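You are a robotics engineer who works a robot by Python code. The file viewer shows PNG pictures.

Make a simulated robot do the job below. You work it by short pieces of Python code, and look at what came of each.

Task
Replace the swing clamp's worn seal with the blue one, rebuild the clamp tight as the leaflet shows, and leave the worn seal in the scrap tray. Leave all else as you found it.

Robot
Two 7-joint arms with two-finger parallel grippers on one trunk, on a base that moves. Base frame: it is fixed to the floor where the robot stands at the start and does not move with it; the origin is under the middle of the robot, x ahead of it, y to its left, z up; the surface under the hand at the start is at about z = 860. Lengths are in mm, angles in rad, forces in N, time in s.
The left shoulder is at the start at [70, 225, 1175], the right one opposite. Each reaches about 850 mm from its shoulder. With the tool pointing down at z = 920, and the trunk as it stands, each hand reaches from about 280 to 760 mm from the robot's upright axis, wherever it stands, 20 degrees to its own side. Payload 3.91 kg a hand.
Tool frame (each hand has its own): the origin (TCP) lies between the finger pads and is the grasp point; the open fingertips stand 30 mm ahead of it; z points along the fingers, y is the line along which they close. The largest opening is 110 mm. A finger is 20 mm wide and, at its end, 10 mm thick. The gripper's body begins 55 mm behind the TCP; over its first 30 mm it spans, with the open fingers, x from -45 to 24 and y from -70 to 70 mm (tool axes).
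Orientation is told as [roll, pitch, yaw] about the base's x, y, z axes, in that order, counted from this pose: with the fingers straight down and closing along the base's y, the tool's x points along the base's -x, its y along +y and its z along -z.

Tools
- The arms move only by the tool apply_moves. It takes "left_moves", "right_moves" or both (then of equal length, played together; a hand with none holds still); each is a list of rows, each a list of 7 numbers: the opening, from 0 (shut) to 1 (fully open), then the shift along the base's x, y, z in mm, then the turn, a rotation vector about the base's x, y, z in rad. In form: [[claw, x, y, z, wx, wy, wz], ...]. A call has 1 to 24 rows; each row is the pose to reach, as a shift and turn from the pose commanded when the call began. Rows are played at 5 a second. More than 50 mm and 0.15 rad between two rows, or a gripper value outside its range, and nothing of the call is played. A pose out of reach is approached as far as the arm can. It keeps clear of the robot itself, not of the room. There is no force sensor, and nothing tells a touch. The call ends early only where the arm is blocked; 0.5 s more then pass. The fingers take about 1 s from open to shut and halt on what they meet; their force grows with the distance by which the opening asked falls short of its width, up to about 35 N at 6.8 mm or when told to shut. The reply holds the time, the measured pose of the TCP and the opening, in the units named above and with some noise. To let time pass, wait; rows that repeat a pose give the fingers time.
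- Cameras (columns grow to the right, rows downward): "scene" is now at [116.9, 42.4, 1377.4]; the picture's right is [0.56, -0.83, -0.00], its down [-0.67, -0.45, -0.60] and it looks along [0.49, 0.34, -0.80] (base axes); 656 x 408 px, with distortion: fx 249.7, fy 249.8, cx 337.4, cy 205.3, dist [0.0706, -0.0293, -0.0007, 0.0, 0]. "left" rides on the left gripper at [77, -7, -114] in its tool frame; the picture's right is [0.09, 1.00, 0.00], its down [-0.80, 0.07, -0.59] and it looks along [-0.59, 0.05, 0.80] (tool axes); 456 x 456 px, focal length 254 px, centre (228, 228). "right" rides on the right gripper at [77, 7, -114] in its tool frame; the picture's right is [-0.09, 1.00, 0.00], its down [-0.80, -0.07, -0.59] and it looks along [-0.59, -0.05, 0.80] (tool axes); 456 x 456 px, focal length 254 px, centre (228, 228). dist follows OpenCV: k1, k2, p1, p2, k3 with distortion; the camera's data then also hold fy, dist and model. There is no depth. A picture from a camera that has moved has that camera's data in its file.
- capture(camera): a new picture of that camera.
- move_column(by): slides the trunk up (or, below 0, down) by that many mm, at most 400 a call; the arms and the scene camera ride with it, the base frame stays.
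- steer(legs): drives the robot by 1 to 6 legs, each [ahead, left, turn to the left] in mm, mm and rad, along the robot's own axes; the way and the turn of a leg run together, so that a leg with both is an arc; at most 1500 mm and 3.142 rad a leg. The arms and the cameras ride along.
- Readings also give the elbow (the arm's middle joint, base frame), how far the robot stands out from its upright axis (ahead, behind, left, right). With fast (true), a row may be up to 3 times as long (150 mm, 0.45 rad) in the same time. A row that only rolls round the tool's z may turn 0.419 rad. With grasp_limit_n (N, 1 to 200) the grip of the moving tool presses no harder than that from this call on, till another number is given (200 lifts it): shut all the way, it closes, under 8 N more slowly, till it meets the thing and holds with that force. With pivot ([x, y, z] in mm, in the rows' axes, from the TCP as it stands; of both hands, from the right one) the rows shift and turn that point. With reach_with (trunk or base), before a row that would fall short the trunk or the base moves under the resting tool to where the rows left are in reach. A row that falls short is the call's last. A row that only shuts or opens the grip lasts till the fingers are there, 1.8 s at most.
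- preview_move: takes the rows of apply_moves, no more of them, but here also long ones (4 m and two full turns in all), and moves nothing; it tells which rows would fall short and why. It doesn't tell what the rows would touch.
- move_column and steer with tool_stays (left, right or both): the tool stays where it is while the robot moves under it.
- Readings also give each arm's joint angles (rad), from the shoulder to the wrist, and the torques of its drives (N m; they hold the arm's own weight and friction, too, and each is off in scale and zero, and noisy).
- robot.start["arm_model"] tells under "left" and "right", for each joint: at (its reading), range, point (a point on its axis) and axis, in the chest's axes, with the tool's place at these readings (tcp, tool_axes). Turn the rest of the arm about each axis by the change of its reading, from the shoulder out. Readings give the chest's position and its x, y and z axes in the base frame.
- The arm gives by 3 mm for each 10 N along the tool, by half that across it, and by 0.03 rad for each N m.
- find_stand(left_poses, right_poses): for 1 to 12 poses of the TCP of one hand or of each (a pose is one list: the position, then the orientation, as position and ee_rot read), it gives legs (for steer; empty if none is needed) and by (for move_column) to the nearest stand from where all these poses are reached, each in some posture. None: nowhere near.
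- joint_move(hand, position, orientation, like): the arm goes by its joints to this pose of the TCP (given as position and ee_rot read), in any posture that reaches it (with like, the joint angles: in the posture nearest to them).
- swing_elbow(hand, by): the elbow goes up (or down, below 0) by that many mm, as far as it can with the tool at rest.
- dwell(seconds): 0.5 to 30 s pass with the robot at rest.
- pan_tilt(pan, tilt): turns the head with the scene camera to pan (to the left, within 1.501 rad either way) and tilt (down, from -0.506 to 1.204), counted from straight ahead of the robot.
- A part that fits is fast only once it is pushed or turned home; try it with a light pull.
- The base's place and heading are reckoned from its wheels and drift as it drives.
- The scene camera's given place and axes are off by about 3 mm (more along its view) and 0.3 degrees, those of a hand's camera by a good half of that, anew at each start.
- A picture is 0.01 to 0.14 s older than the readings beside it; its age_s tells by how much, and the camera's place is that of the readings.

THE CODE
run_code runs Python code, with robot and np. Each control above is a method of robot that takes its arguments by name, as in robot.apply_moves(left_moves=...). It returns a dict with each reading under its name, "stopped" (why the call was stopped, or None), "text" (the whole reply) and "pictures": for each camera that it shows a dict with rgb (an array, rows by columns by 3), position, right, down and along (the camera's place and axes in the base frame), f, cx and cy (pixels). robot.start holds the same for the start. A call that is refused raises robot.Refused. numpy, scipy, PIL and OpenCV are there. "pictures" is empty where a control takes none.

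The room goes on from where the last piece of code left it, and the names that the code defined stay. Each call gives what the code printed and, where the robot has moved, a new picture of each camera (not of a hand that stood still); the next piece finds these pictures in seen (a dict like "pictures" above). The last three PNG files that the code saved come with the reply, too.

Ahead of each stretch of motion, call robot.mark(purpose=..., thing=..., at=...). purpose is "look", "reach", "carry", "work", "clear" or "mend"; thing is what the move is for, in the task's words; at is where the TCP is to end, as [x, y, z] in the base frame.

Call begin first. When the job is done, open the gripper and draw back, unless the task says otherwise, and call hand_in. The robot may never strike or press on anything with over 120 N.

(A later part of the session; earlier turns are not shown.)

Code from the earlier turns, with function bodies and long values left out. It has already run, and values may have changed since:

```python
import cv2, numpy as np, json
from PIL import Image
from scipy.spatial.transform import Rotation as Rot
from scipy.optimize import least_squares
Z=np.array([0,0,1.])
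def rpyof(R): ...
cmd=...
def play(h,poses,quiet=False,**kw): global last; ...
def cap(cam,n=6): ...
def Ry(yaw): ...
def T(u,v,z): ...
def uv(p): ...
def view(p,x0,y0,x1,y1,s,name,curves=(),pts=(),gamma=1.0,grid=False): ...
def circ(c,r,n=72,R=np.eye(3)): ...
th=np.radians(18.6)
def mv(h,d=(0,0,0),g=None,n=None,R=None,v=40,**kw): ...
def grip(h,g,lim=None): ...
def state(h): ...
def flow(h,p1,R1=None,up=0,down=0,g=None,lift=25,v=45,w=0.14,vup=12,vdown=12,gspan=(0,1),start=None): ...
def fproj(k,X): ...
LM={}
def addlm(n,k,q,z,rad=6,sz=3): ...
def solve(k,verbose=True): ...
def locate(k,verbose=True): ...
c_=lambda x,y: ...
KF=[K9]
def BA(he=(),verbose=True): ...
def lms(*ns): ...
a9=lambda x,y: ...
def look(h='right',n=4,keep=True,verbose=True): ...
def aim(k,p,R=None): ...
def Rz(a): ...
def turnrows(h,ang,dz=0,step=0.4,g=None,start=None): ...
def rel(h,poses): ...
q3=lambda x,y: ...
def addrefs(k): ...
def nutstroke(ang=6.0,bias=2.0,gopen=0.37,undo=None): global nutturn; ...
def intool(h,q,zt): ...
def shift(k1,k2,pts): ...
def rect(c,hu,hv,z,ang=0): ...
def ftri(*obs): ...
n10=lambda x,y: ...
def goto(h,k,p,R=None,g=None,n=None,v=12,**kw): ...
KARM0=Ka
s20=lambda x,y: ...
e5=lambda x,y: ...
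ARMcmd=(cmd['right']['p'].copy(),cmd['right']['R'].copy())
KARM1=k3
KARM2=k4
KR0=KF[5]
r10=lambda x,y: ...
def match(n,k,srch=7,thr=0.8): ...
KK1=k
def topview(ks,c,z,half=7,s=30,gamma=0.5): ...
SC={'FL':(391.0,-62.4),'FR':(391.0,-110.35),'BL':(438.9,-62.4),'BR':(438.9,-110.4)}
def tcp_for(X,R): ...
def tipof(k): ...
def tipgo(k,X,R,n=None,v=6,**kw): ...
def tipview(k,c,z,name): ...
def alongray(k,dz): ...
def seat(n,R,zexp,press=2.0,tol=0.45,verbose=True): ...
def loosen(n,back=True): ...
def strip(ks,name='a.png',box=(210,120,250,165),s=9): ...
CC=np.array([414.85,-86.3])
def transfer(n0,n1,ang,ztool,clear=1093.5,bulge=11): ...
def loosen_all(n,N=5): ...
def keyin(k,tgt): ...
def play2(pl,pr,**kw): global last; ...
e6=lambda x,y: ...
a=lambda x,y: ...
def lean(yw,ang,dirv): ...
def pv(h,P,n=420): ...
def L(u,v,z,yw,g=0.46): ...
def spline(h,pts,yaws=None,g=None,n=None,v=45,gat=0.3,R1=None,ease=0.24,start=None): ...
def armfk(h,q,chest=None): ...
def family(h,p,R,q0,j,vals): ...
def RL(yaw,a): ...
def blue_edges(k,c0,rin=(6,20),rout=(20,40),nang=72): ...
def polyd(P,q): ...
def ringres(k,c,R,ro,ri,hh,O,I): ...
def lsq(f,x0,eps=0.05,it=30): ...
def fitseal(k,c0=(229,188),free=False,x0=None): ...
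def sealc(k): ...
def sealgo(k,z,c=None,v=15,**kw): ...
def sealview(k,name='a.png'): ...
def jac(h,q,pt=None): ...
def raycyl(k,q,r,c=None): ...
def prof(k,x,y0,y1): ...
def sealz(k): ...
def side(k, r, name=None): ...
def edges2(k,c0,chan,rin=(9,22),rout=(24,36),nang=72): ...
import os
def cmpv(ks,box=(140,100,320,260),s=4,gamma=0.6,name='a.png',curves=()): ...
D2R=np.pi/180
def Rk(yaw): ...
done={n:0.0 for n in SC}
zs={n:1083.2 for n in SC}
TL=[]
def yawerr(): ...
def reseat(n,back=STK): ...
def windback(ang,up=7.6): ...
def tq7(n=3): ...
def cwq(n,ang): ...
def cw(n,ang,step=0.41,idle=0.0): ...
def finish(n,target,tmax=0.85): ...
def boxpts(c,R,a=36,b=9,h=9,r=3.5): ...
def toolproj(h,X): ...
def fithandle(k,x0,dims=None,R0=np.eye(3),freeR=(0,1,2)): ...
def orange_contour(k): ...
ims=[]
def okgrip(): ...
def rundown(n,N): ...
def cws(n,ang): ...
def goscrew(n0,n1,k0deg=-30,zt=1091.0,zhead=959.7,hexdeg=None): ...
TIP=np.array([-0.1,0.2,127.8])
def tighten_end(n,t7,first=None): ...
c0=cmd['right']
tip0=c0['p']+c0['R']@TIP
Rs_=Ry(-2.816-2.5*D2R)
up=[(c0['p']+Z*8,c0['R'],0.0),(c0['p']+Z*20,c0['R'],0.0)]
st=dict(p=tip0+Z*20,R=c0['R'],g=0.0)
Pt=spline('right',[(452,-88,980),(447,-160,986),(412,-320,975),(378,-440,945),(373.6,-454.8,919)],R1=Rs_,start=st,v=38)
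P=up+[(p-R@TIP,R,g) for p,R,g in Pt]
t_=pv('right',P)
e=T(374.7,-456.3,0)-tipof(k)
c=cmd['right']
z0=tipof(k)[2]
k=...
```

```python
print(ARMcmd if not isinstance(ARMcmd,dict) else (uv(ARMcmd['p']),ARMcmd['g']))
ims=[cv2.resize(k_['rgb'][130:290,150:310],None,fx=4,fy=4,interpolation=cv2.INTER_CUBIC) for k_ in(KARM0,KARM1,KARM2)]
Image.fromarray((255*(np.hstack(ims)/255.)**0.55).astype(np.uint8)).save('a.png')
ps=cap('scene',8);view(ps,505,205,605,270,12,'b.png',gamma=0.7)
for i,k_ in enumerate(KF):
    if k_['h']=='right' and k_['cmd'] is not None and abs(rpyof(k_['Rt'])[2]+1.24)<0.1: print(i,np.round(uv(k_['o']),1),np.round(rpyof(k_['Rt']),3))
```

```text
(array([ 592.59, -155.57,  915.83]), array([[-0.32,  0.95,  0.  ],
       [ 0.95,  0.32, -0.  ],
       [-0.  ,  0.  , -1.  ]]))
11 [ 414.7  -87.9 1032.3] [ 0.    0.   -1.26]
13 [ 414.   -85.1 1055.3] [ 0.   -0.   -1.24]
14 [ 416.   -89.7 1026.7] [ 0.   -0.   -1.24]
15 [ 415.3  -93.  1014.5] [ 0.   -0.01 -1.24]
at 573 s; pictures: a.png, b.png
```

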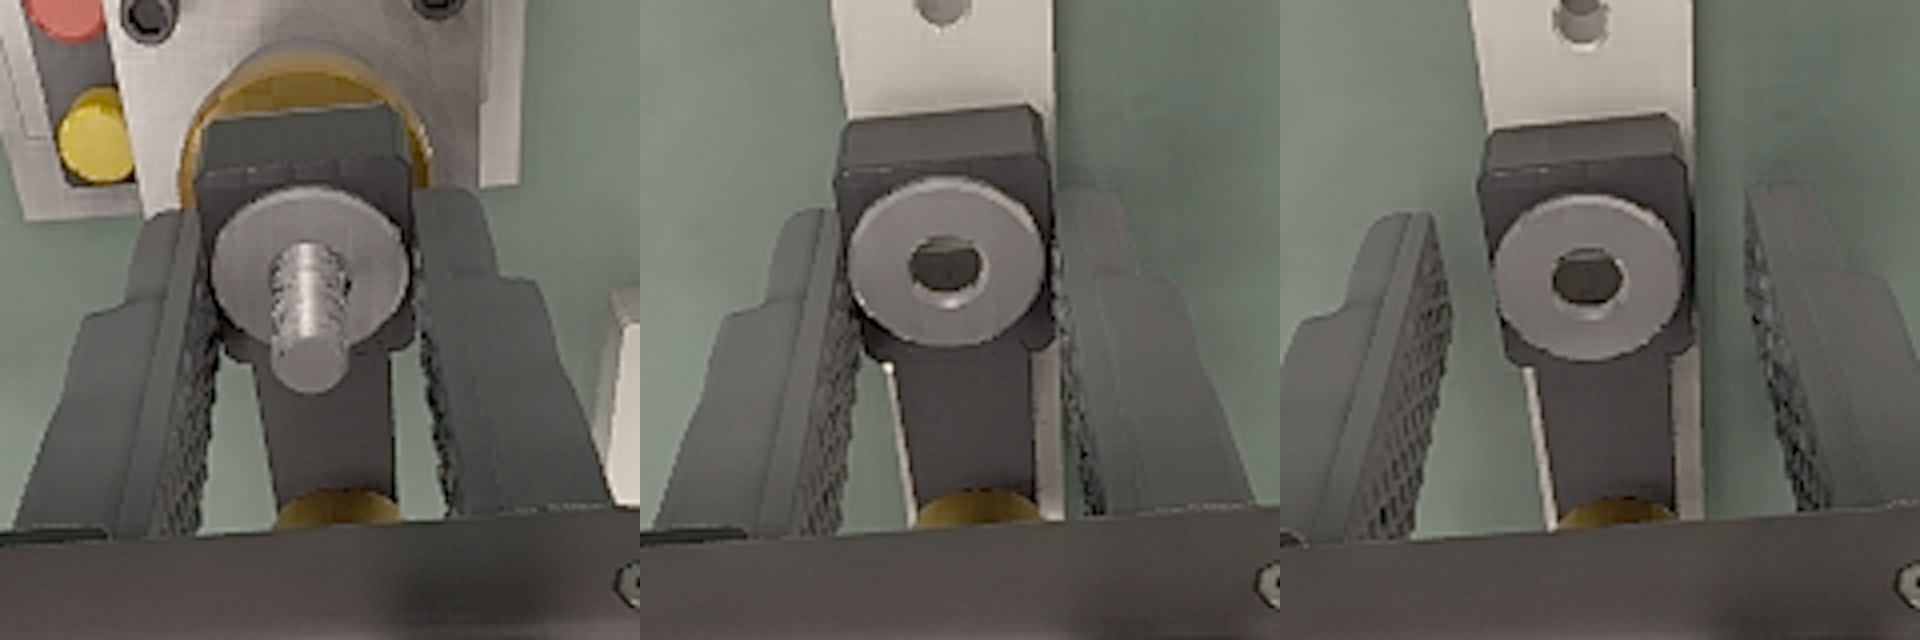

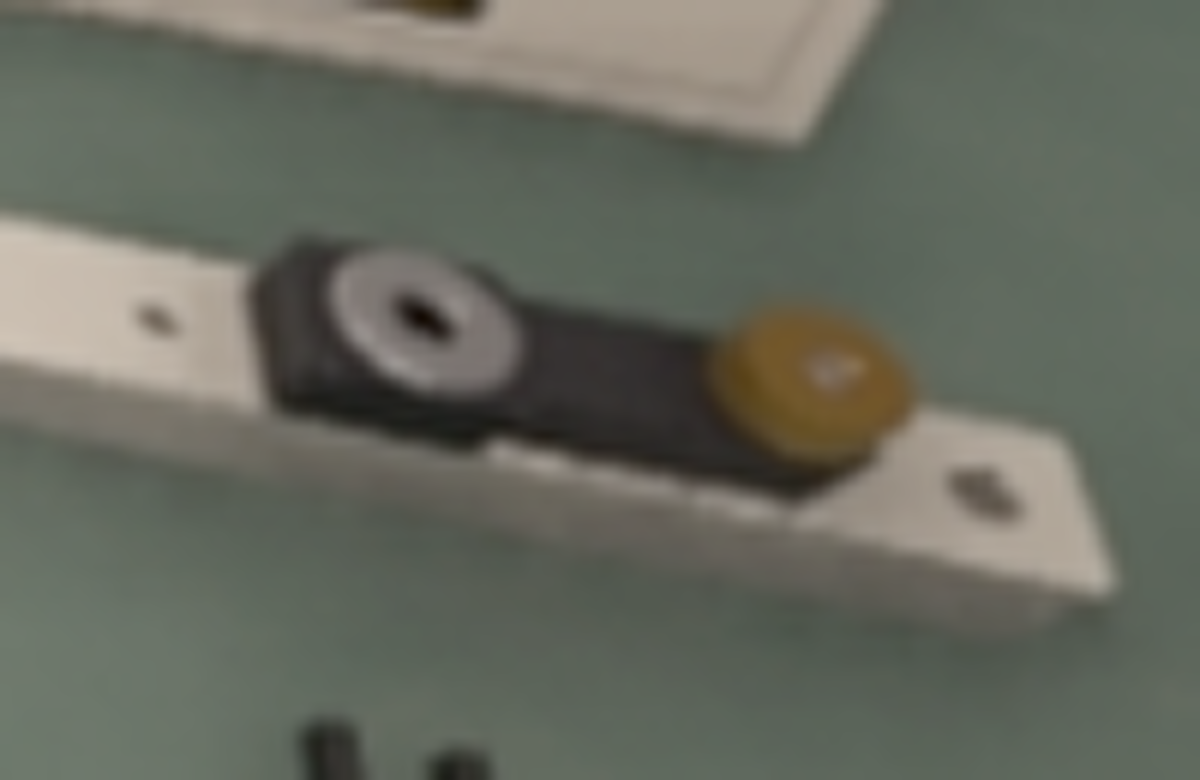

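```python
RYL=KARM0['cmd'][1].copy()
P=flow('right',T(513.2,-335,955),R1=RYL,up=30,down=0,g=0.44,lift=(5,0),vup=15,w=0.22,gspan=(0.15,1))
print([np.round(uv(p)).tolist() for p,R,g in P]);t_=pv('right',P);print(t_)
if 'every row' in t_:
    robot.mark(purpose='reach',thing='clamp arm',at=T(513.2,-338,912).tolist())
    r=play('right',P,quiet=True,fast=True);state('right')
    KF0=look(n=8)
    view(KF0,150,110,310,290,6,'a.png',gamma=0.55)
```

```text
[[374.0, -454.0, 1007.0], [374.0, -454.0, 1022.0], [387.0, -443.0, 1024.0], [400.0, -432.0, 1023.0], [416.0, -418.0, 1021.0], [434.0, -403.0, 1018.0], [453.0, -386.0, 1013.0], [472.0, -370.0, 1006.0], [489.0, -356.0, 997.0], [502.0, -345.0, 985.0], [510.0, -337.0, 971.0], [513.0, -335.0, 955.0]]
every row is in reach
right cmd [ 513.2 -335.   955. ] read-cmd [ 0.53 -1.56  0.3 ] cam-cmd [ 2.79 -2.31  1.58] rerr [0.003, 0.004, 0.005] [0.001, 0.003, 0.005] w 47.9 
     tq [18.86, 0.47, 5.5, -4.84, 0.04, 0.12, -0.03] q [2.058, 0.288, -2.3, 1.274, -1.138, 0.606, -2.522]
  pose [ 515.28 -337.22  955.57] rpy [0.0019, -0.0, -1.2407] n 2 med 0.22 sd [0.22 0.2  0.66] bad [] true-cmd [ 2.08 -2.22  0.57]
at 577 s; pictures: scene, right, a.png
```

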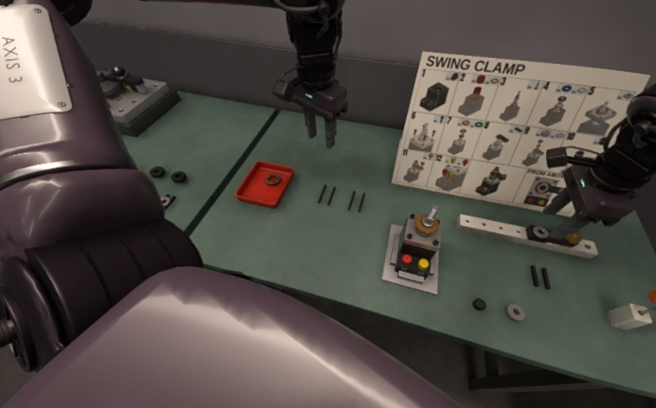

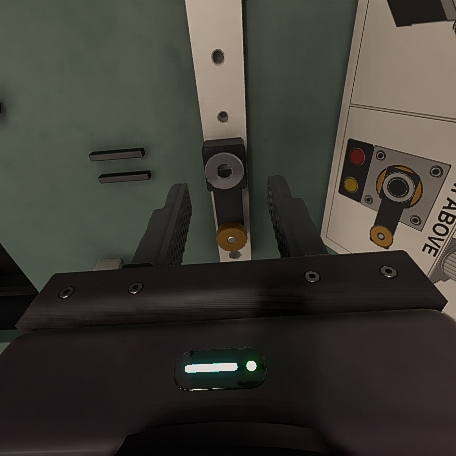

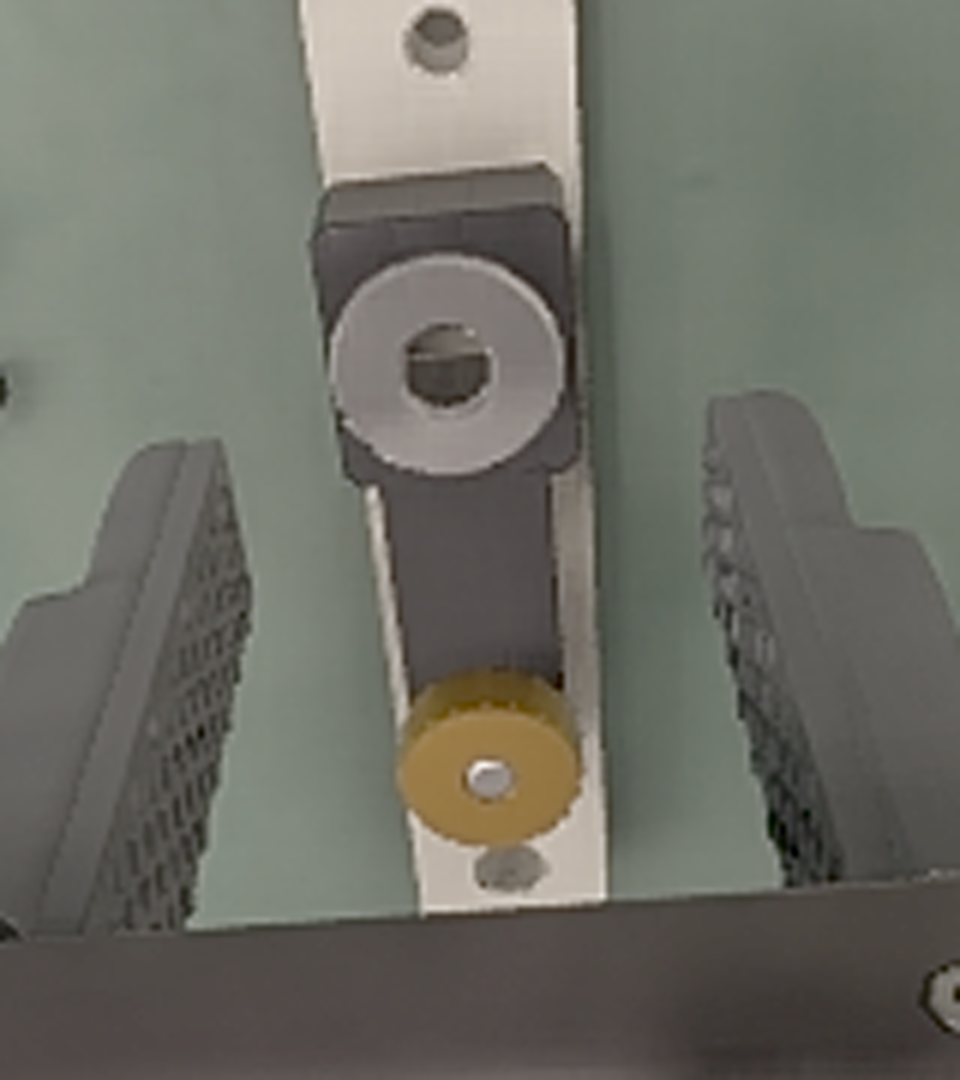

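```python
view(KF[13],190,130,270,260,10,'a.png',gamma=0.55)
view(KF0,190,130,270,260,10,'b.png',gamma=0.55)
view(KARM0,190,145,270,275,10,'c.png',gamma=0.55)
```

```text
at 577 s; pictures: a.png, b.png, c.png
```

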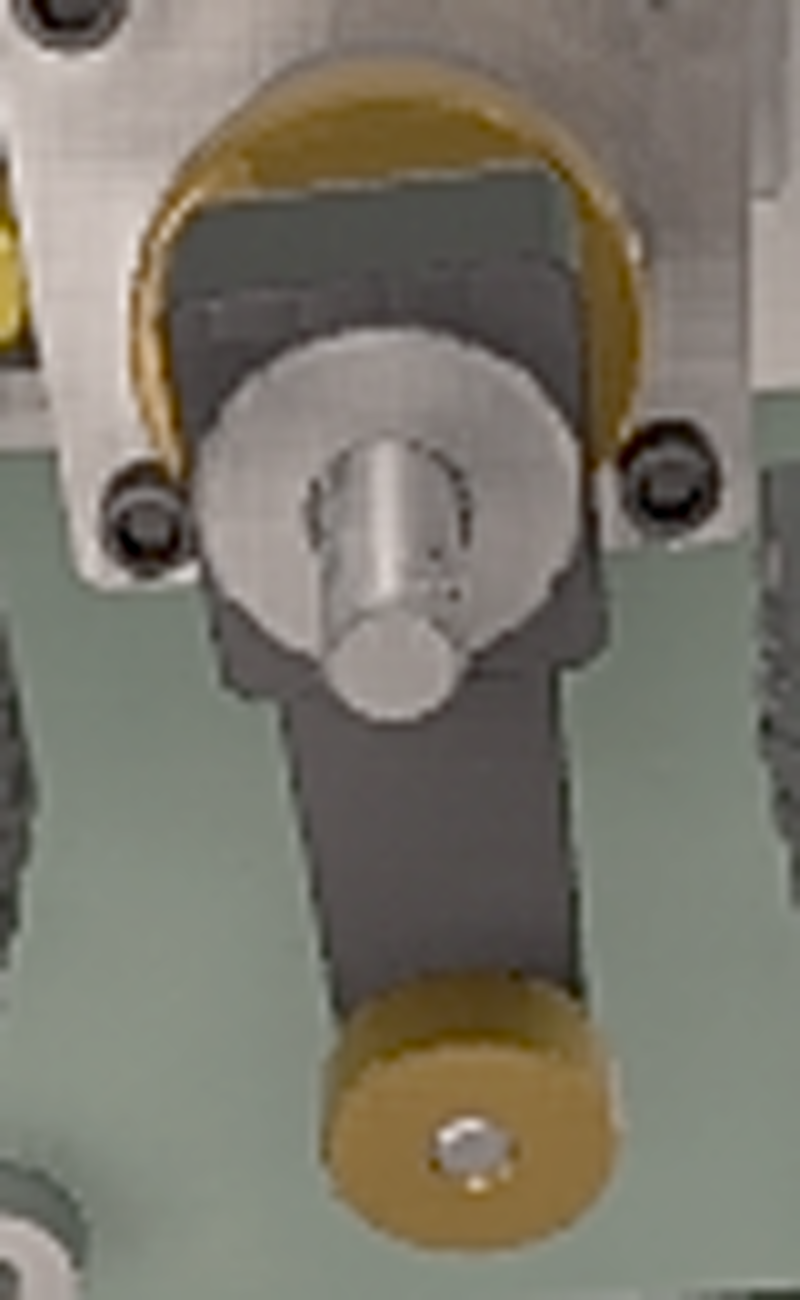

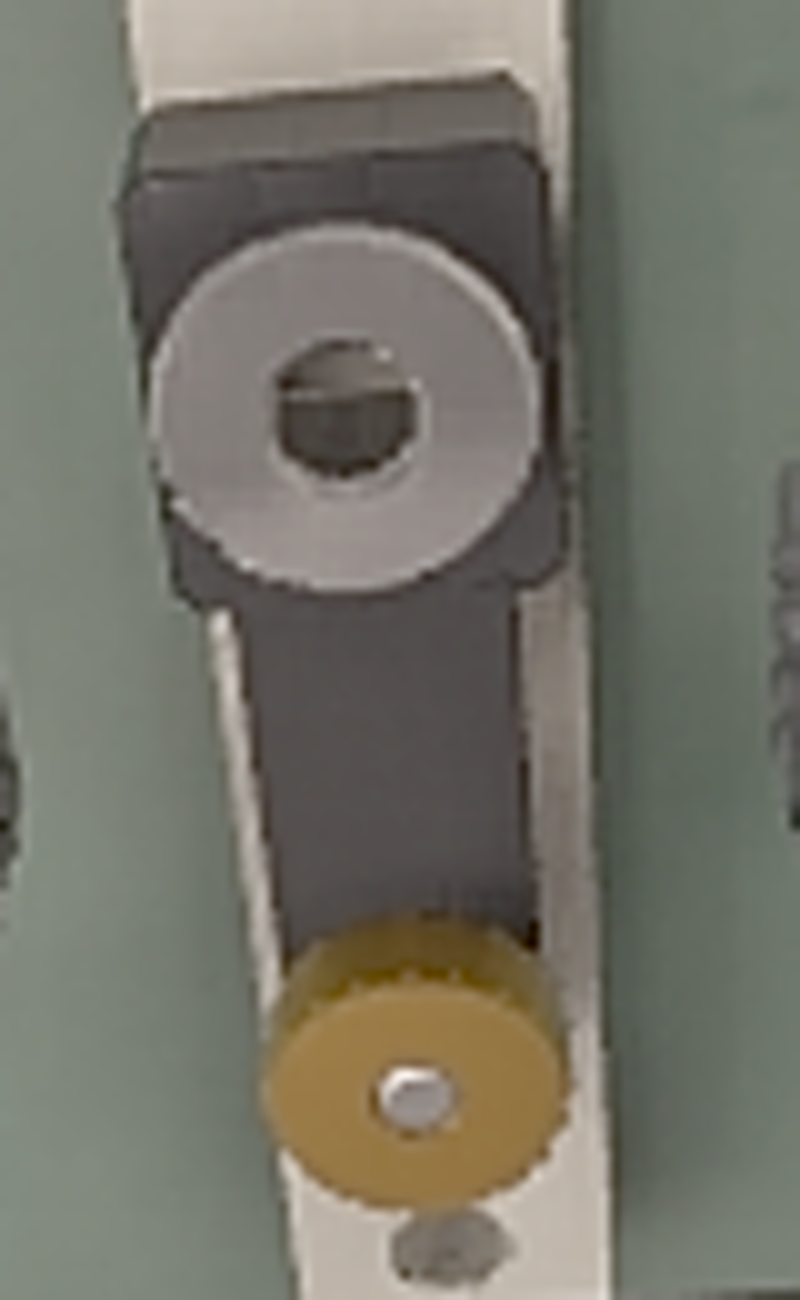

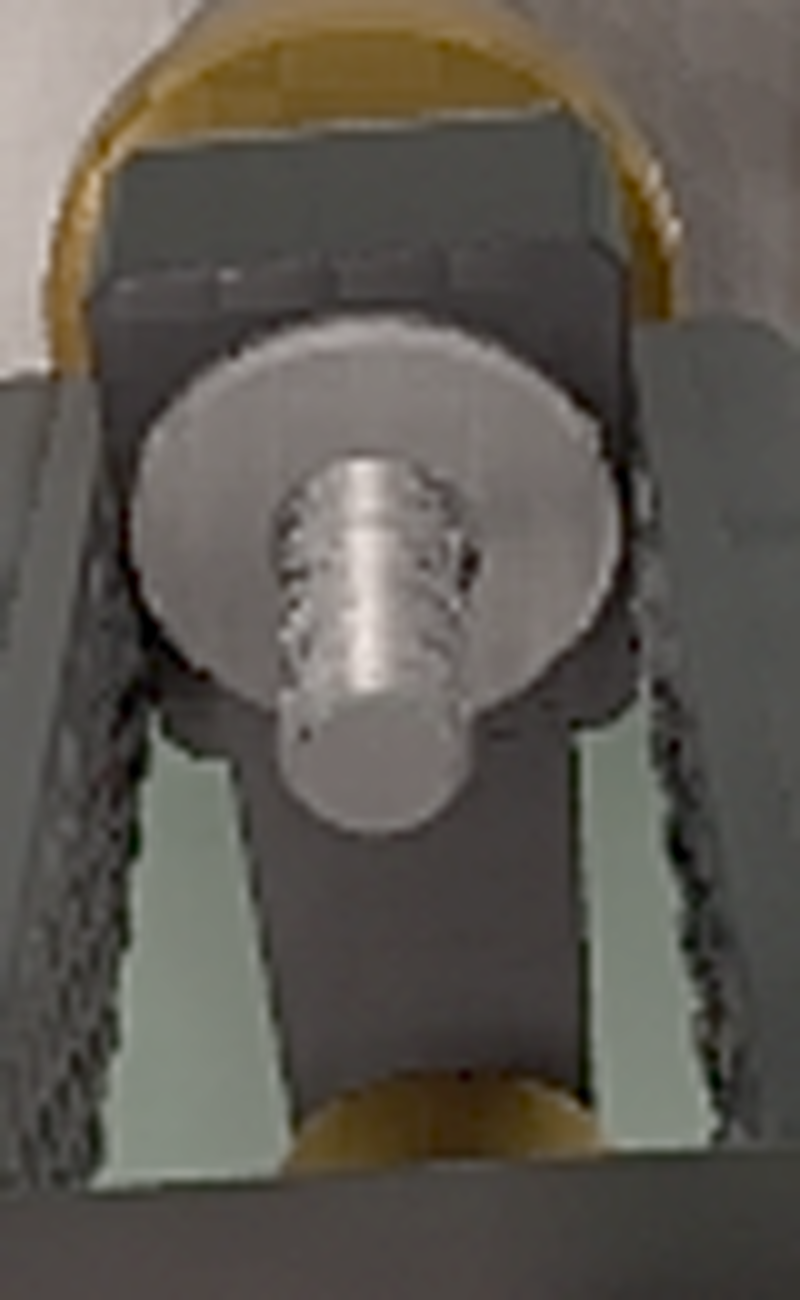

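```python
def zp(pts,o,s=10): return (np.array(pts,float)+.5)/s-.5+o
def armpts(m):
    l,yc,t,Lk,zk,rk,zb=m
    # arm frame: x toward hub end (+v), y=+u, z down (like the tool at YL); origin hub top centre
    return np.array([[l,-yc,t],[l,yc,t],[l,-yc,0],[l,yc,0],[-l,-yc,0],[-l,yc,0],[-Lk,0,-zk],[-Lk,-rk,-zk],[-Lk,rk,-zk],[-Lk+rk,0,-zb],[-Lk-rk,0,-zk]])
o13=zp([(200,208),(548,163),(185,302),(558,260),(243,697),(588,664),(469,1148),(323,1150),(617,1135),(462,972),(478,1252)],(190,130))
oA0=zp([(128,155),(562,108),(112,285),(588,240),(190,757),(605,728),(455,1072)],(190,145));iA0=[0,1,2,3,4,5,9]
oF0=zp([(150,110),(505,72),(140,180),(520,143),(195,610),(545,585),(415,1097),(265,1098),(570,1085),(410,915),(422,1210)],(190,130))
def armX(pose,m): return T(*pose[:3])+armpts(m)@(Rot.from_rotvec(pose[3:6]).as_matrix()@Ry(th-np.pi/2)).T
def res(x):
    m=x[:7];p1=np.r_[x[7:10],0,0,x[10]];p2=np.r_[x[11:13],x[9],0,0,x[13]]
    return np.r_[(fproj(KF[13],armX(p1,m))-o13).ravel(),(fproj(KARM0,armX(p2,m)[iA0])-oA0).ravel(),(x[7:9]-x[11:13])/0.6,(x[9]-997.5)/0.7]
s=least_squares(res,[15,13,16,60,9,12,0,414.8,-87,997.5,0,414.8,-87,0]);x=s.x;AM=x[:7];print(x,np.abs(s.fun).max(),np.std(s.fun))
def fitarm(k,obs,idx,p0):
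    s=least_squares(lambda p:(fproj(k,armX(p,AM)[idx])-obs).ravel(),p0);C=np.linalg.inv(s.jac.T@s.jac)*0.3**2
    p=s.x;X=armX(p,AM);print('arm',p[:3],'rot about u,v,z deg',np.round(uv(p[3:6])/D2R,2),'sd',np.round(np.sqrt(np.diag(C))*[1,1,1,57,57,57],2),'rms %.2f'%np.std(s.fun),'near bottom z',X[:2,2]);return p
AP=fitarm(KF0,oF0,list(range(11)),[514,-331,895,0,0,0])
AP13=np.r_[x[7:10],0,0,x[10]];AP0=np.r_[x[11:13],x[9],0,0,x[13]]
print('hub in tool at KARM0',KARM0['Rt'].T@(T(*AP0[:3])-KARM0['o']))
```

```text
[ 16.01  13.17  19.19  63.12  -0.2   12.92  -7.57 414.93 -88.27 997.49   0.02 415.3  -88.1    0.02] 0.8488387080422513 0.37942344127344185
arm [ 513.55 -332.46  897.53] rot about u,v,z deg [-2.22  0.69  0.02] sd [0.11 0.24 0.63 0.39 0.51 0.13] rms 0.38 near bottom z [877.89 877.57]
hub in tool at KARM0 [ 4.93 -0.02 16.98]
at 577 s; pictures: none, as the robot has not moved
```

```python
kn=LM['knob'];print(uv(kn['X']),len(kn['refs']),[(np.round(uv(a[0]['o'])).tolist(),round(rpyof(a[0]['Rt'])[2],2)) for a in kn['refs']])
ko=[(k_,k_['obs']['knob']) for k_ in KF[:12] if 'knob' in k_['obs']];print(len(ko))
def res2(x):
    r=res(x);m=x[:7];Xk=armX(np.r_[x[7:10],0,0,x[14]],m)[6]
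    return np.r_[r,np.concatenate([(fproj(k_,Xk[None])[0]-q)*0.7 for k_,q in ko]),(x[14]-0.0)/0.1]
s=least_squares(res2,np.r_[x,0]);x2=s.x;AM=x2[:7];print(x2,np.round(s.fun[-2*len(ko)-1:],1),np.std(s.fun))
AP=fitarm(KF0,oF0,list(range(11)),[514,-331,895,0,0,0])
AP13=np.r_[x2[7:10],0,0,x2[10]];AP0=np.r_[x2[11:13],x2[9],0,0,x2[13]]
print('hub in tool at KARM0',KARM0['Rt'].T@(T(*AP0[:3])-KARM0['o']))
view(KARM2,190,145,270,275,10,'c.png',gamma=0.55,pts=list(armX(AP,AM)))
view(KF0,190,130,270,260,10,'b.png',gamma=0.55,pts=list(armX(AP,AM)))
```

```text
[ 414.93 -145.97 1006.  ] 1 [([418.0, -89.0, 1061.0], np.float64(0.33))]
1
[ 16.01  13.17  19.19  59.44   4.14  12.56  -3.59 414.96 -88.28 997.51   0.02 415.33 -88.08   0.02   0.03] [-0.1 -0.   0.3] 0.37777458339912734
arm [ 513.58 -332.3   897.9 ] rot about u,v,z deg [-2.7   0.62  0.15] sd [0.11 0.22 0.59 0.42 0.54 0.16] rms 0.35 near bottom z [878.12 877.83]
hub in tool at KARM0 [ 4.95  0.01 16.96]
at 577 s; pictures: c.png, b.png
```

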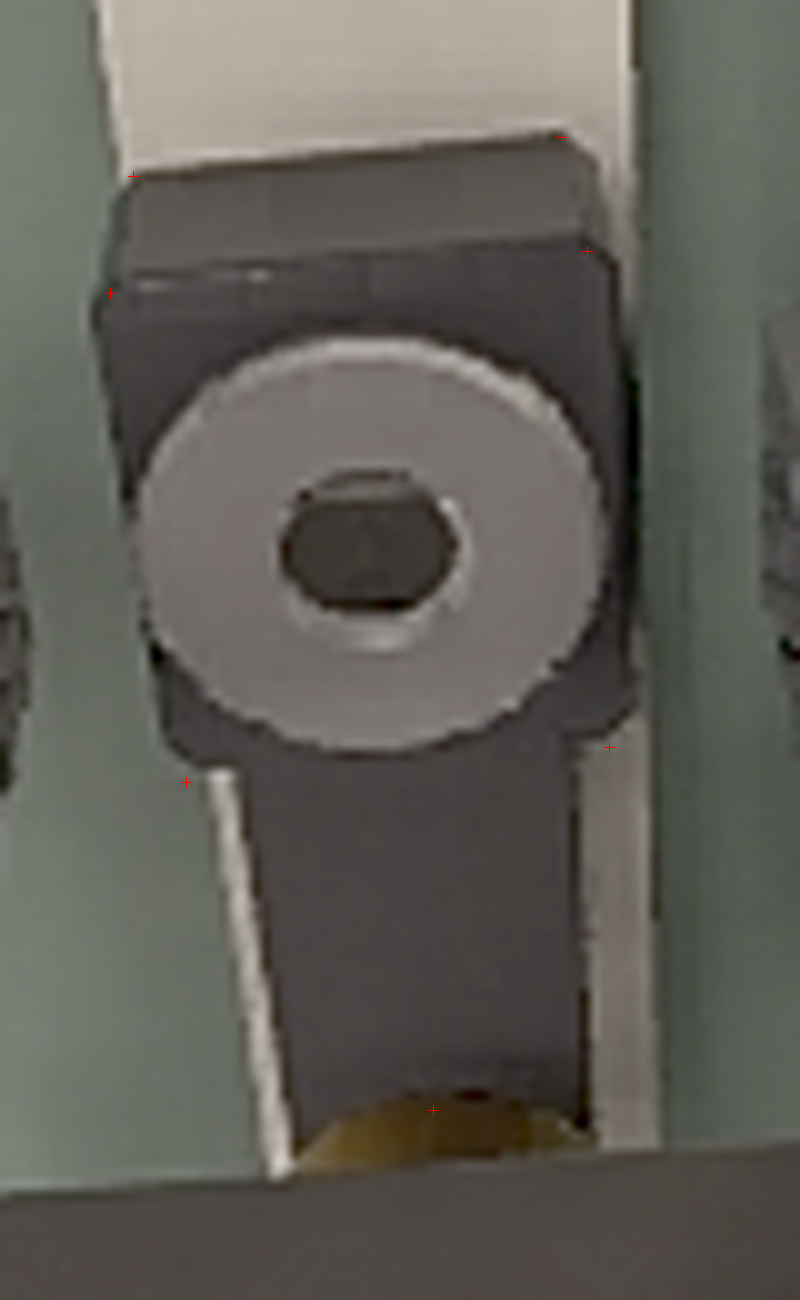

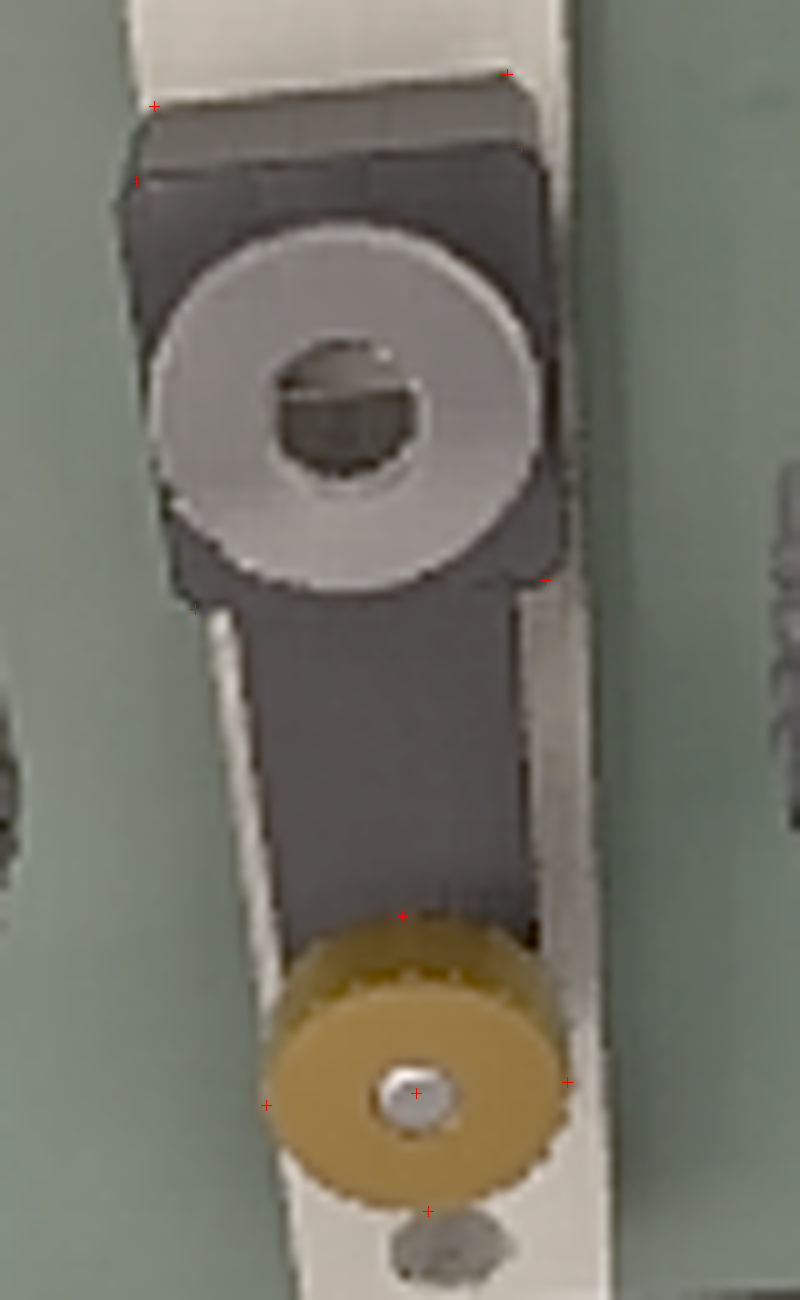

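```python
Rarm=Rot.from_rotvec(T(-2.7*D2R,0.2*D2R,0.1*D2R)).as_matrix()@Ry(th-np.pi/2)
HUBT=np.array([4.95,0,16.96])
tg=T(*AP[:3])-Rarm@HUBT;print(uv(tg))
r=goto('right',KF0,tg,Rarm,v=12);state('right')
KF1=look(n=8)
ims=[]
for k_ in(KARM0,KF1):
    view(k_,190,145,270,275,9,'t.png',gamma=0.55);ims.append(np.array(Image.open('t.png')))
im=np.hstack(ims)
for y in range(0,im.shape[0],90): im[y,::6]=(255,255,0)
for x_ in range(0,im.shape[1],90): im[::6,x_]=(255,255,0)
Image.fromarray(im).save('a.png');os.remove('t.png')
```

```text
[ 513.67 -336.44  915.07]
right cmd [ 511.59 -334.22  914.5 ] read-cmd [-0.08 -3.93 -0.4 ] cam-cmd [ 0.62 -4.53  0.88] rerr [0.001, 0.001, 0.001] [0.0, 0.001, 0.002] w 47.9 
     tq [19.21, 0.0, 5.63, -4.63, -0.04, -0.05, 0.03] q [1.988, 0.271, -2.316, 1.285, -1.101, 0.517, -2.477]
  pose [ 512.78 -338.28  914.2 ] rpy [-0.0013, -0.0487, -1.2485] n 2 med 0.99 sd [0.18 0.22 0.66] bad ['h3'] true-cmd [ 1.19 -4.06 -0.3 ]
at 578 s; pictures: scene, right, a.png
```

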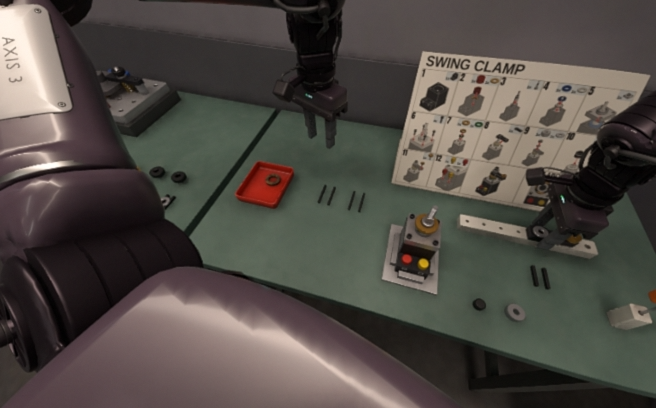

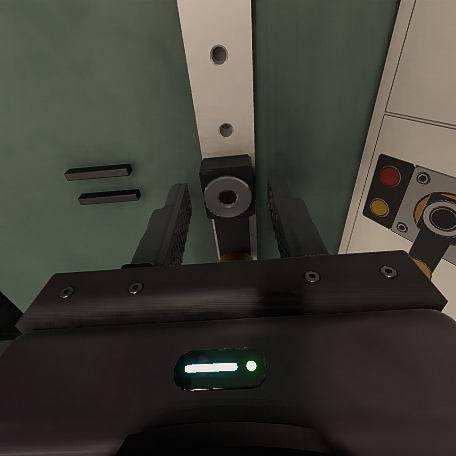

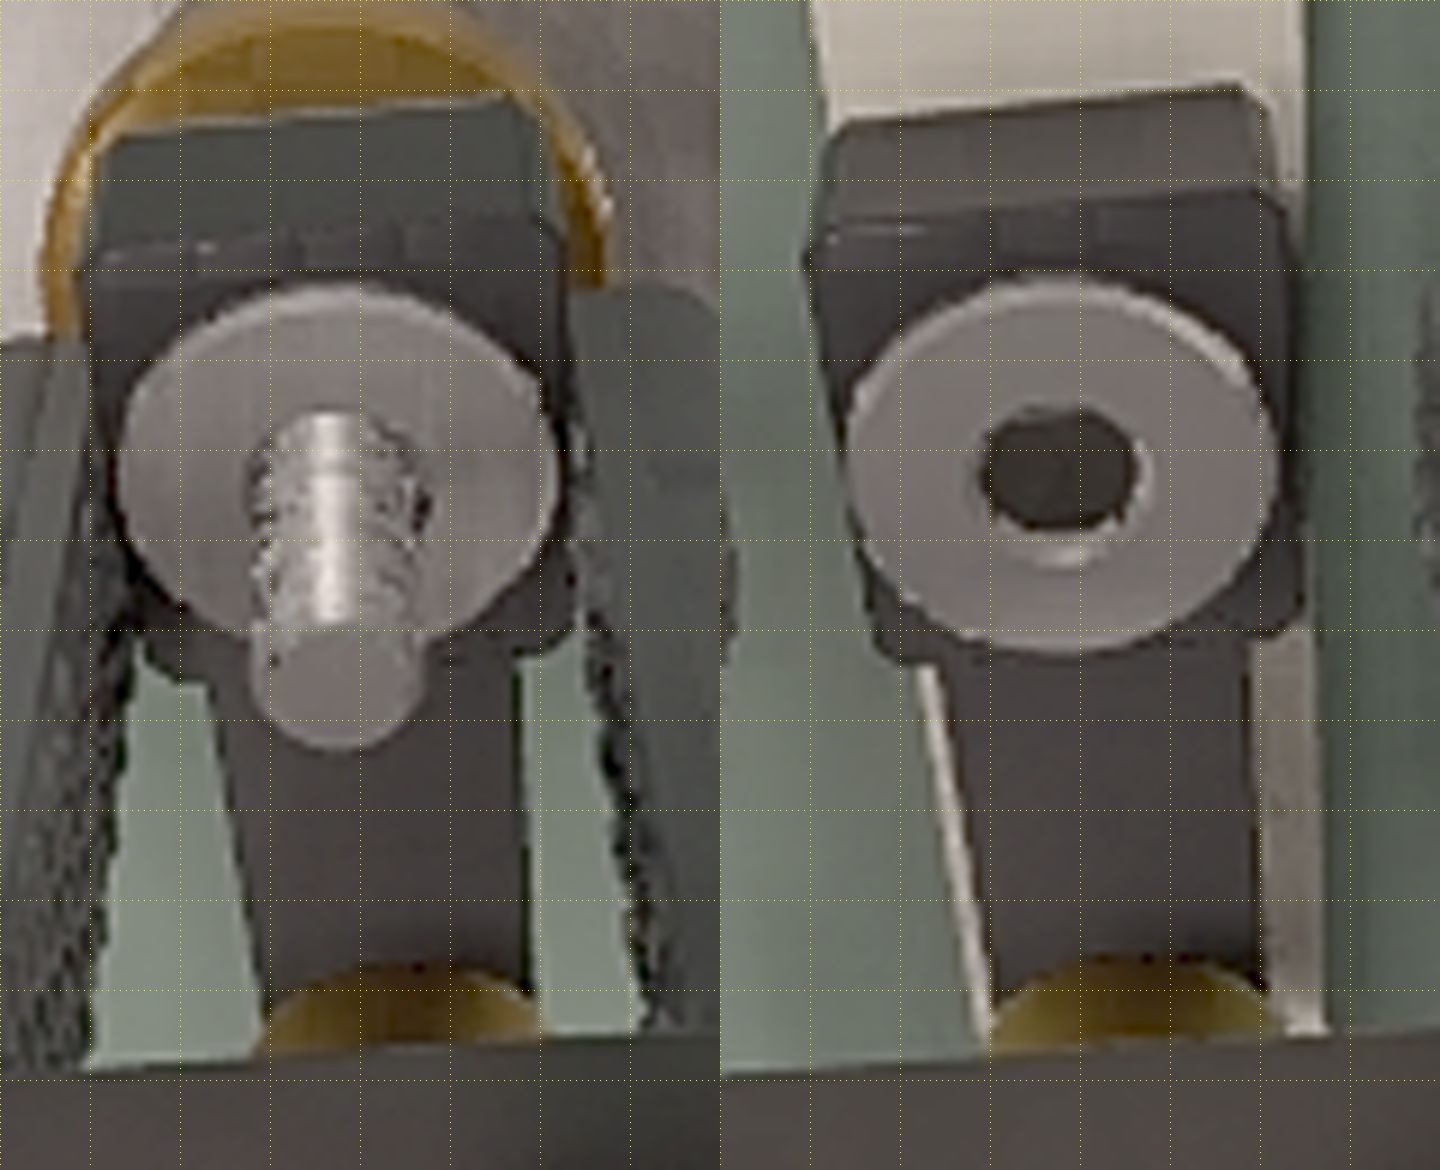

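```python
r=mv('right',(0.5,1.4,0),n=1);r=grip('right',0.0,200);state('right')
KF2=look(n=8,keep=False)
def gridcmp(ks,box=(190,145,270,275),s=9,name='a.png',gamma=0.55):
    ims=[]
    for k_ in ks:
        view(k_,*box,s,'t.png',gamma=gamma);ims.append(np.array(Image.open('t.png')))
    im=np.hstack(ims)
    for y in range(0,im.shape[0],10*s): im[y,::6]=(255,255,0)
    for x_ in range(0,im.shape[1],10*s): im[::6,x_]=(255,255,0)
    Image.fromarray(im).save(name);os.remove('t.png')
gridcmp([KARM0,KF2])
```

```text
right cmd [ 512.09 -332.82  914.5 ] read-cmd [ 1.07 -3.56  0.1 ] cam-cmd [ 1.66 -4.07  2.43] rerr [-0.002, 0.002, 0.003] [-0.004, 0.001, 0.003] w 29.5 
     tq [18.65, -0.19, 5.68, -3.75, -0.06, -0.04, 0.07] q [1.977, 0.271, -2.292, 1.274, -1.129, 0.503, -2.491]
  pose [ 513.8  -336.97  915.08] rpy [-0.0032, -0.0519, -1.2471] n 2 med 0.48 sd [0.19 0.15 0.61] bad [] true-cmd [ 1.71 -4.16  0.58]
at 580 s; pictures: scene, right, a.png
```

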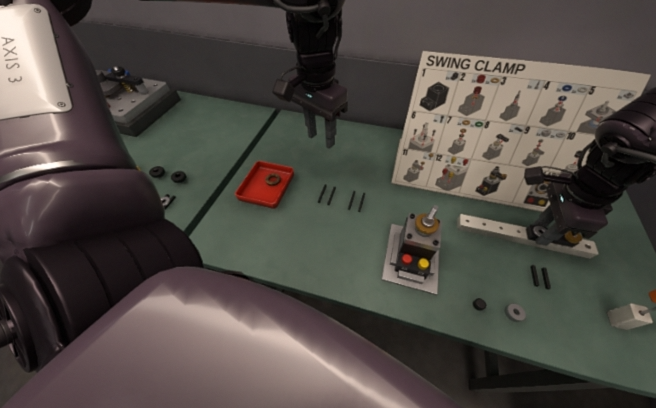

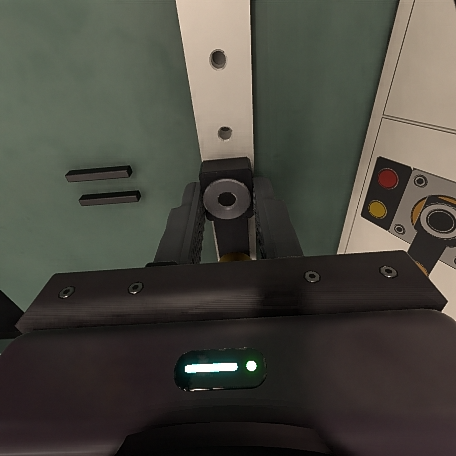

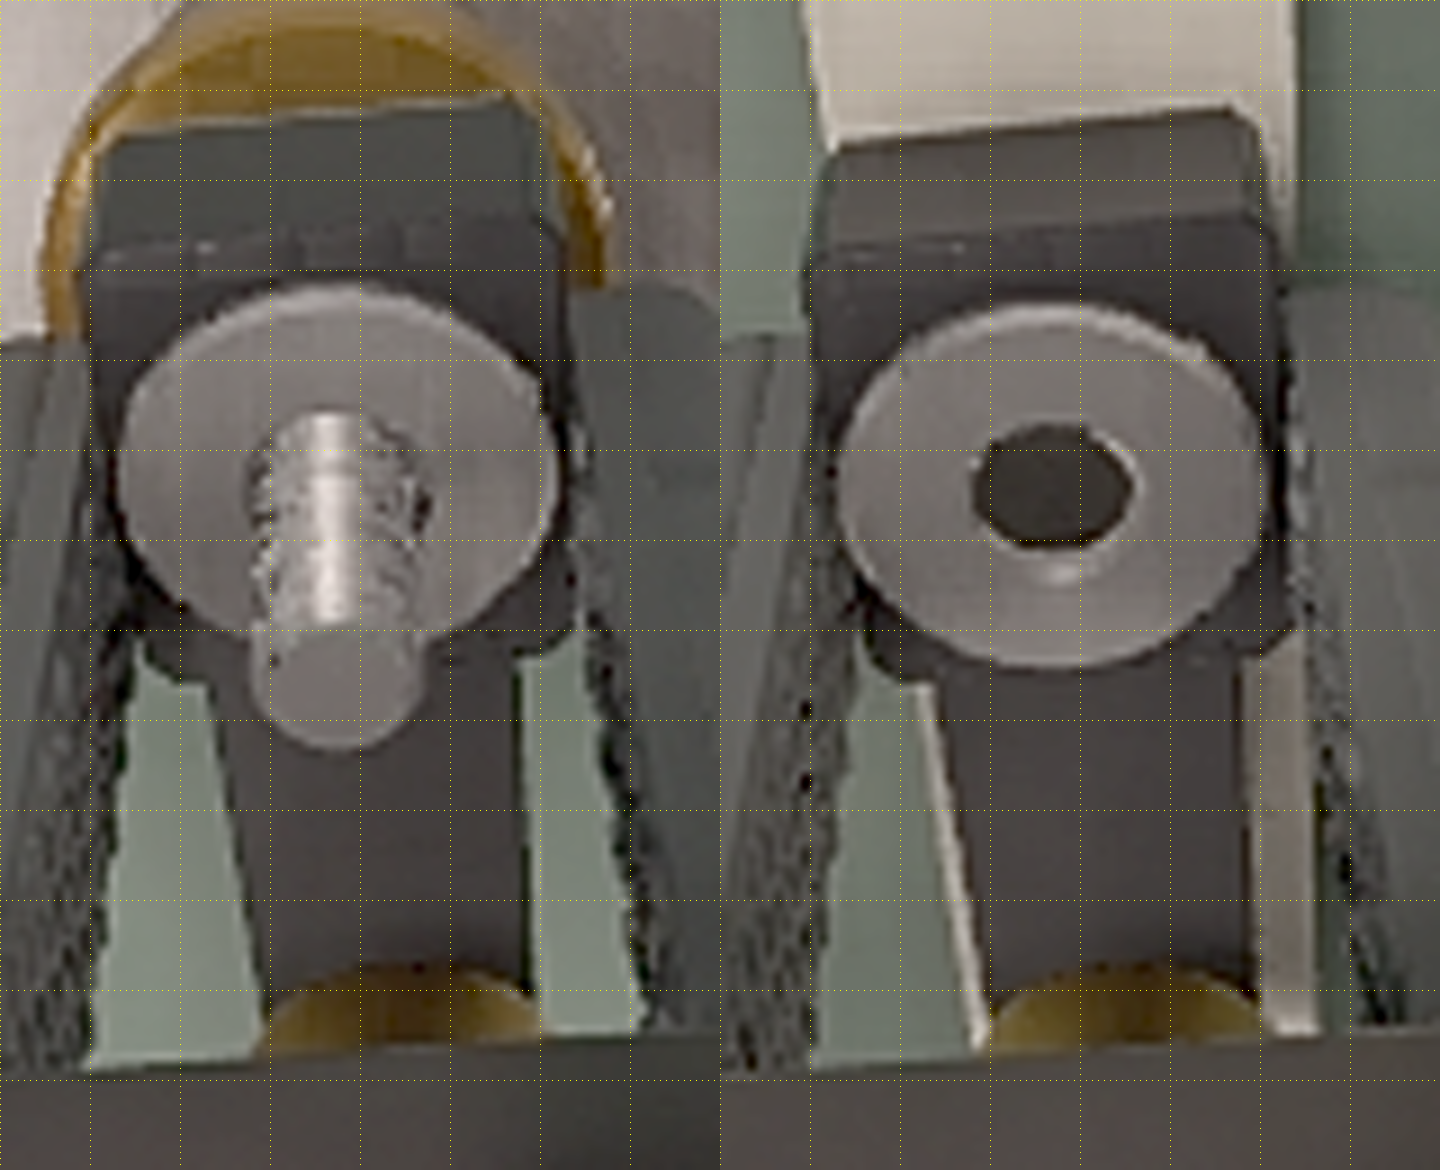

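```python
ks=[k_ for k_ in TL[-14:] if len(k_['obs'])>=10]
print([round(rpyof(k_['Rt'])[2],2) for k_ in ks],[len(k_['obs']) for k_ in ks])
sel=[ks[i] for i in(0,1,-4,-3,-2,-1)]
def gr(im,s):
    im=im.copy();n=im.shape[0];im[n//2,::4]=(255,0,0);im[::4,n//2]=(255,0,0);return im
rows=[]
for z in(1020.5,1023):
    rows.append(np.hstack([gr(topview([k_],CC,z,half=10,s=12,gamma=0.6),12) for k_ in sel]))
rows.append(np.hstack([gr(topview([k_],CC,995,half=15,s=8,gamma=0.6),8) for k_ in sel]))
Image.fromarray(np.vstack(rows)).save('a.png')
print([(np.round(uv(k_['position'])).tolist()) for k_ in sel])
```

```text
[np.float64(-0.03), np.float64(0.49), np.float64(-0.46), np.float64(0.49), np.float64(-0.46), np.float64(0.5), np.float64(-0.46), np.float64(0.5), np.float64(-0.46), np.float64(-0.51), np.float64(-2.08), np.float64(-0.21), np.float64(-0.42)] [15, 20, 12, 20, 12, 20, 12, 20, 12, 10, 14, 17, 14]
[[365.0, -79.0, 1197.0], [359.0, -119.0, 1197.0], [390.0, -49.0, 1195.0], [501.0, -63.0, 1195.0], [374.0, -18.0, 1194.0], [385.0, -5.0, 1194.0]]
at 580 s; pictures: a.png
```

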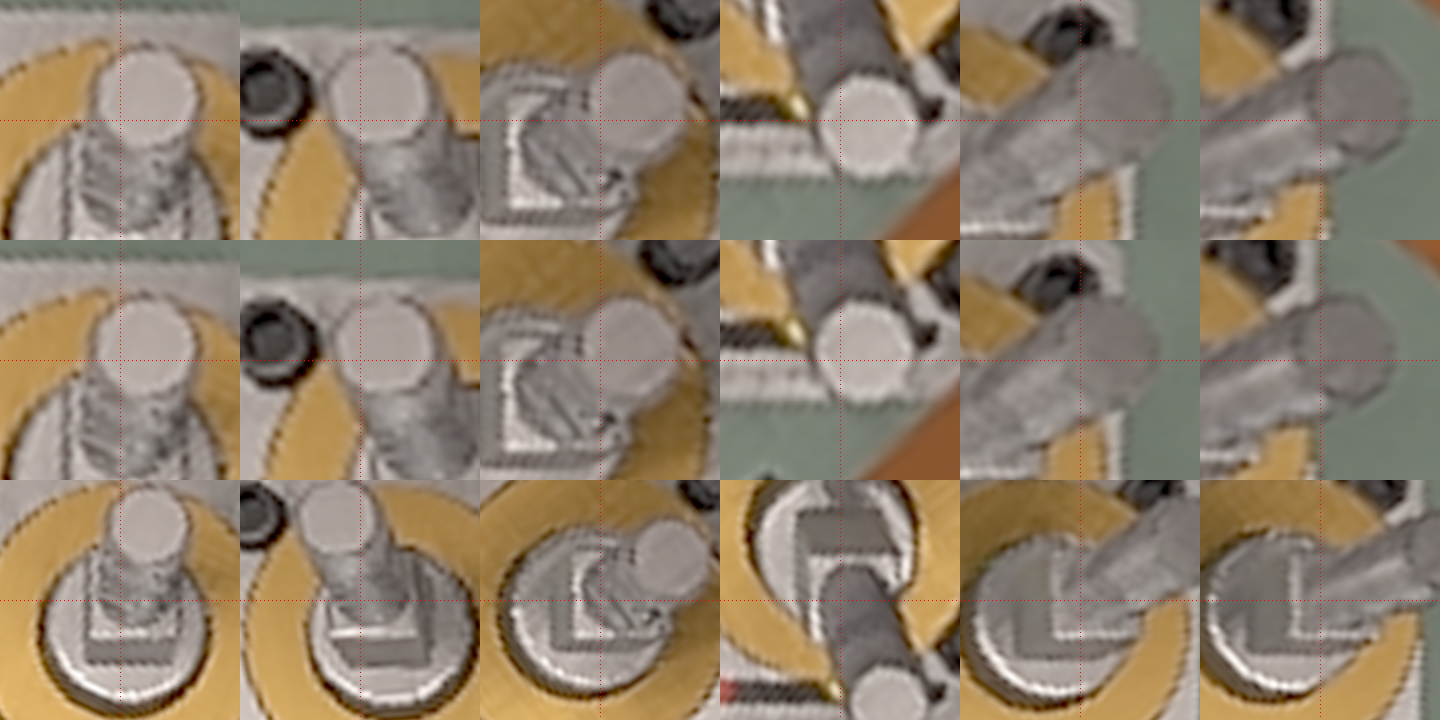

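```python
c0=cmd['right'];axu=-KF2['Rt'][:,2]
up=[(c0['p']+axu*d,c0['R'],0.0) for d in(4,11,20)]
st=dict(p=up[-1][0],R=c0['R'],g=0.0)
RA=Ry(-1.243-0.012);Rcm=KARM0['cmd'][1]@KARM0['Rt'].T@RA
P=up+spline('right',[(505,-320,975),(470,-240,1045),(430,-140,1072),(415.2,-91.3,1066)],R1=Rcm,start=st,v=34)
print([np.round(uv(p)).tolist() for p,R,g in P]);t_=pv('right',P);print(t_)
if 'every row' in t_:
    robot.mark(purpose='carry',thing='clamp arm',at=T(415.3,-93,1014.5).tolist())
    r=play('right',P,quiet=True);state('right')
    KF3=look(n=8);gridcmp([KF2,KF3],box=(190,125,270,275),s=8)
```

```text
[[512.0, -333.0, 918.0], [512.0, -332.0, 925.0], [512.0, -332.0, 934.0], [509.0, -327.0, 955.0], [505.0, -320.0, 975.0], [499.0, -308.0, 994.0], [490.0, -289.0, 1014.0], [480.0, -264.0, 1032.0], [469.0, -237.0, 1046.0], [457.0, -209.0, 1058.0], [445.0, -181.0, 1066.0], [435.0, -155.0, 1071.0], [427.0, -132.0, 1072.0], [421.0, -111.0, 1070.0], [415.0, -91.0, 1066.0]]
every row is in reach
right cmd [ 415.2  -91.3 1066. ] read-cmd [ 0.41 -2.9   1.6 ] cam-cmd [ 0.78 -2.78  3.11] rerr [0.002, 0.004, 0.005] [-0.002, 0.009, 0.004] w 29.5 
     tq [13.58, 5.22, 6.17, -5.81, 0.12, 0.02, -0.03] q [2.349, 0.077, -1.929, 1.667, -1.194, 0.745, -1.864]
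  pose [ 415.72  -93.73 1068.1 ] rpy [-0.003, 0.0051, -1.2557] n 7 med 0.12 sd [0.39 0.38 0.35] bad ['k2'] true-cmd [ 0.52 -2.43  2.1 ]
at 583 s; pictures: scene, right, a.png
```

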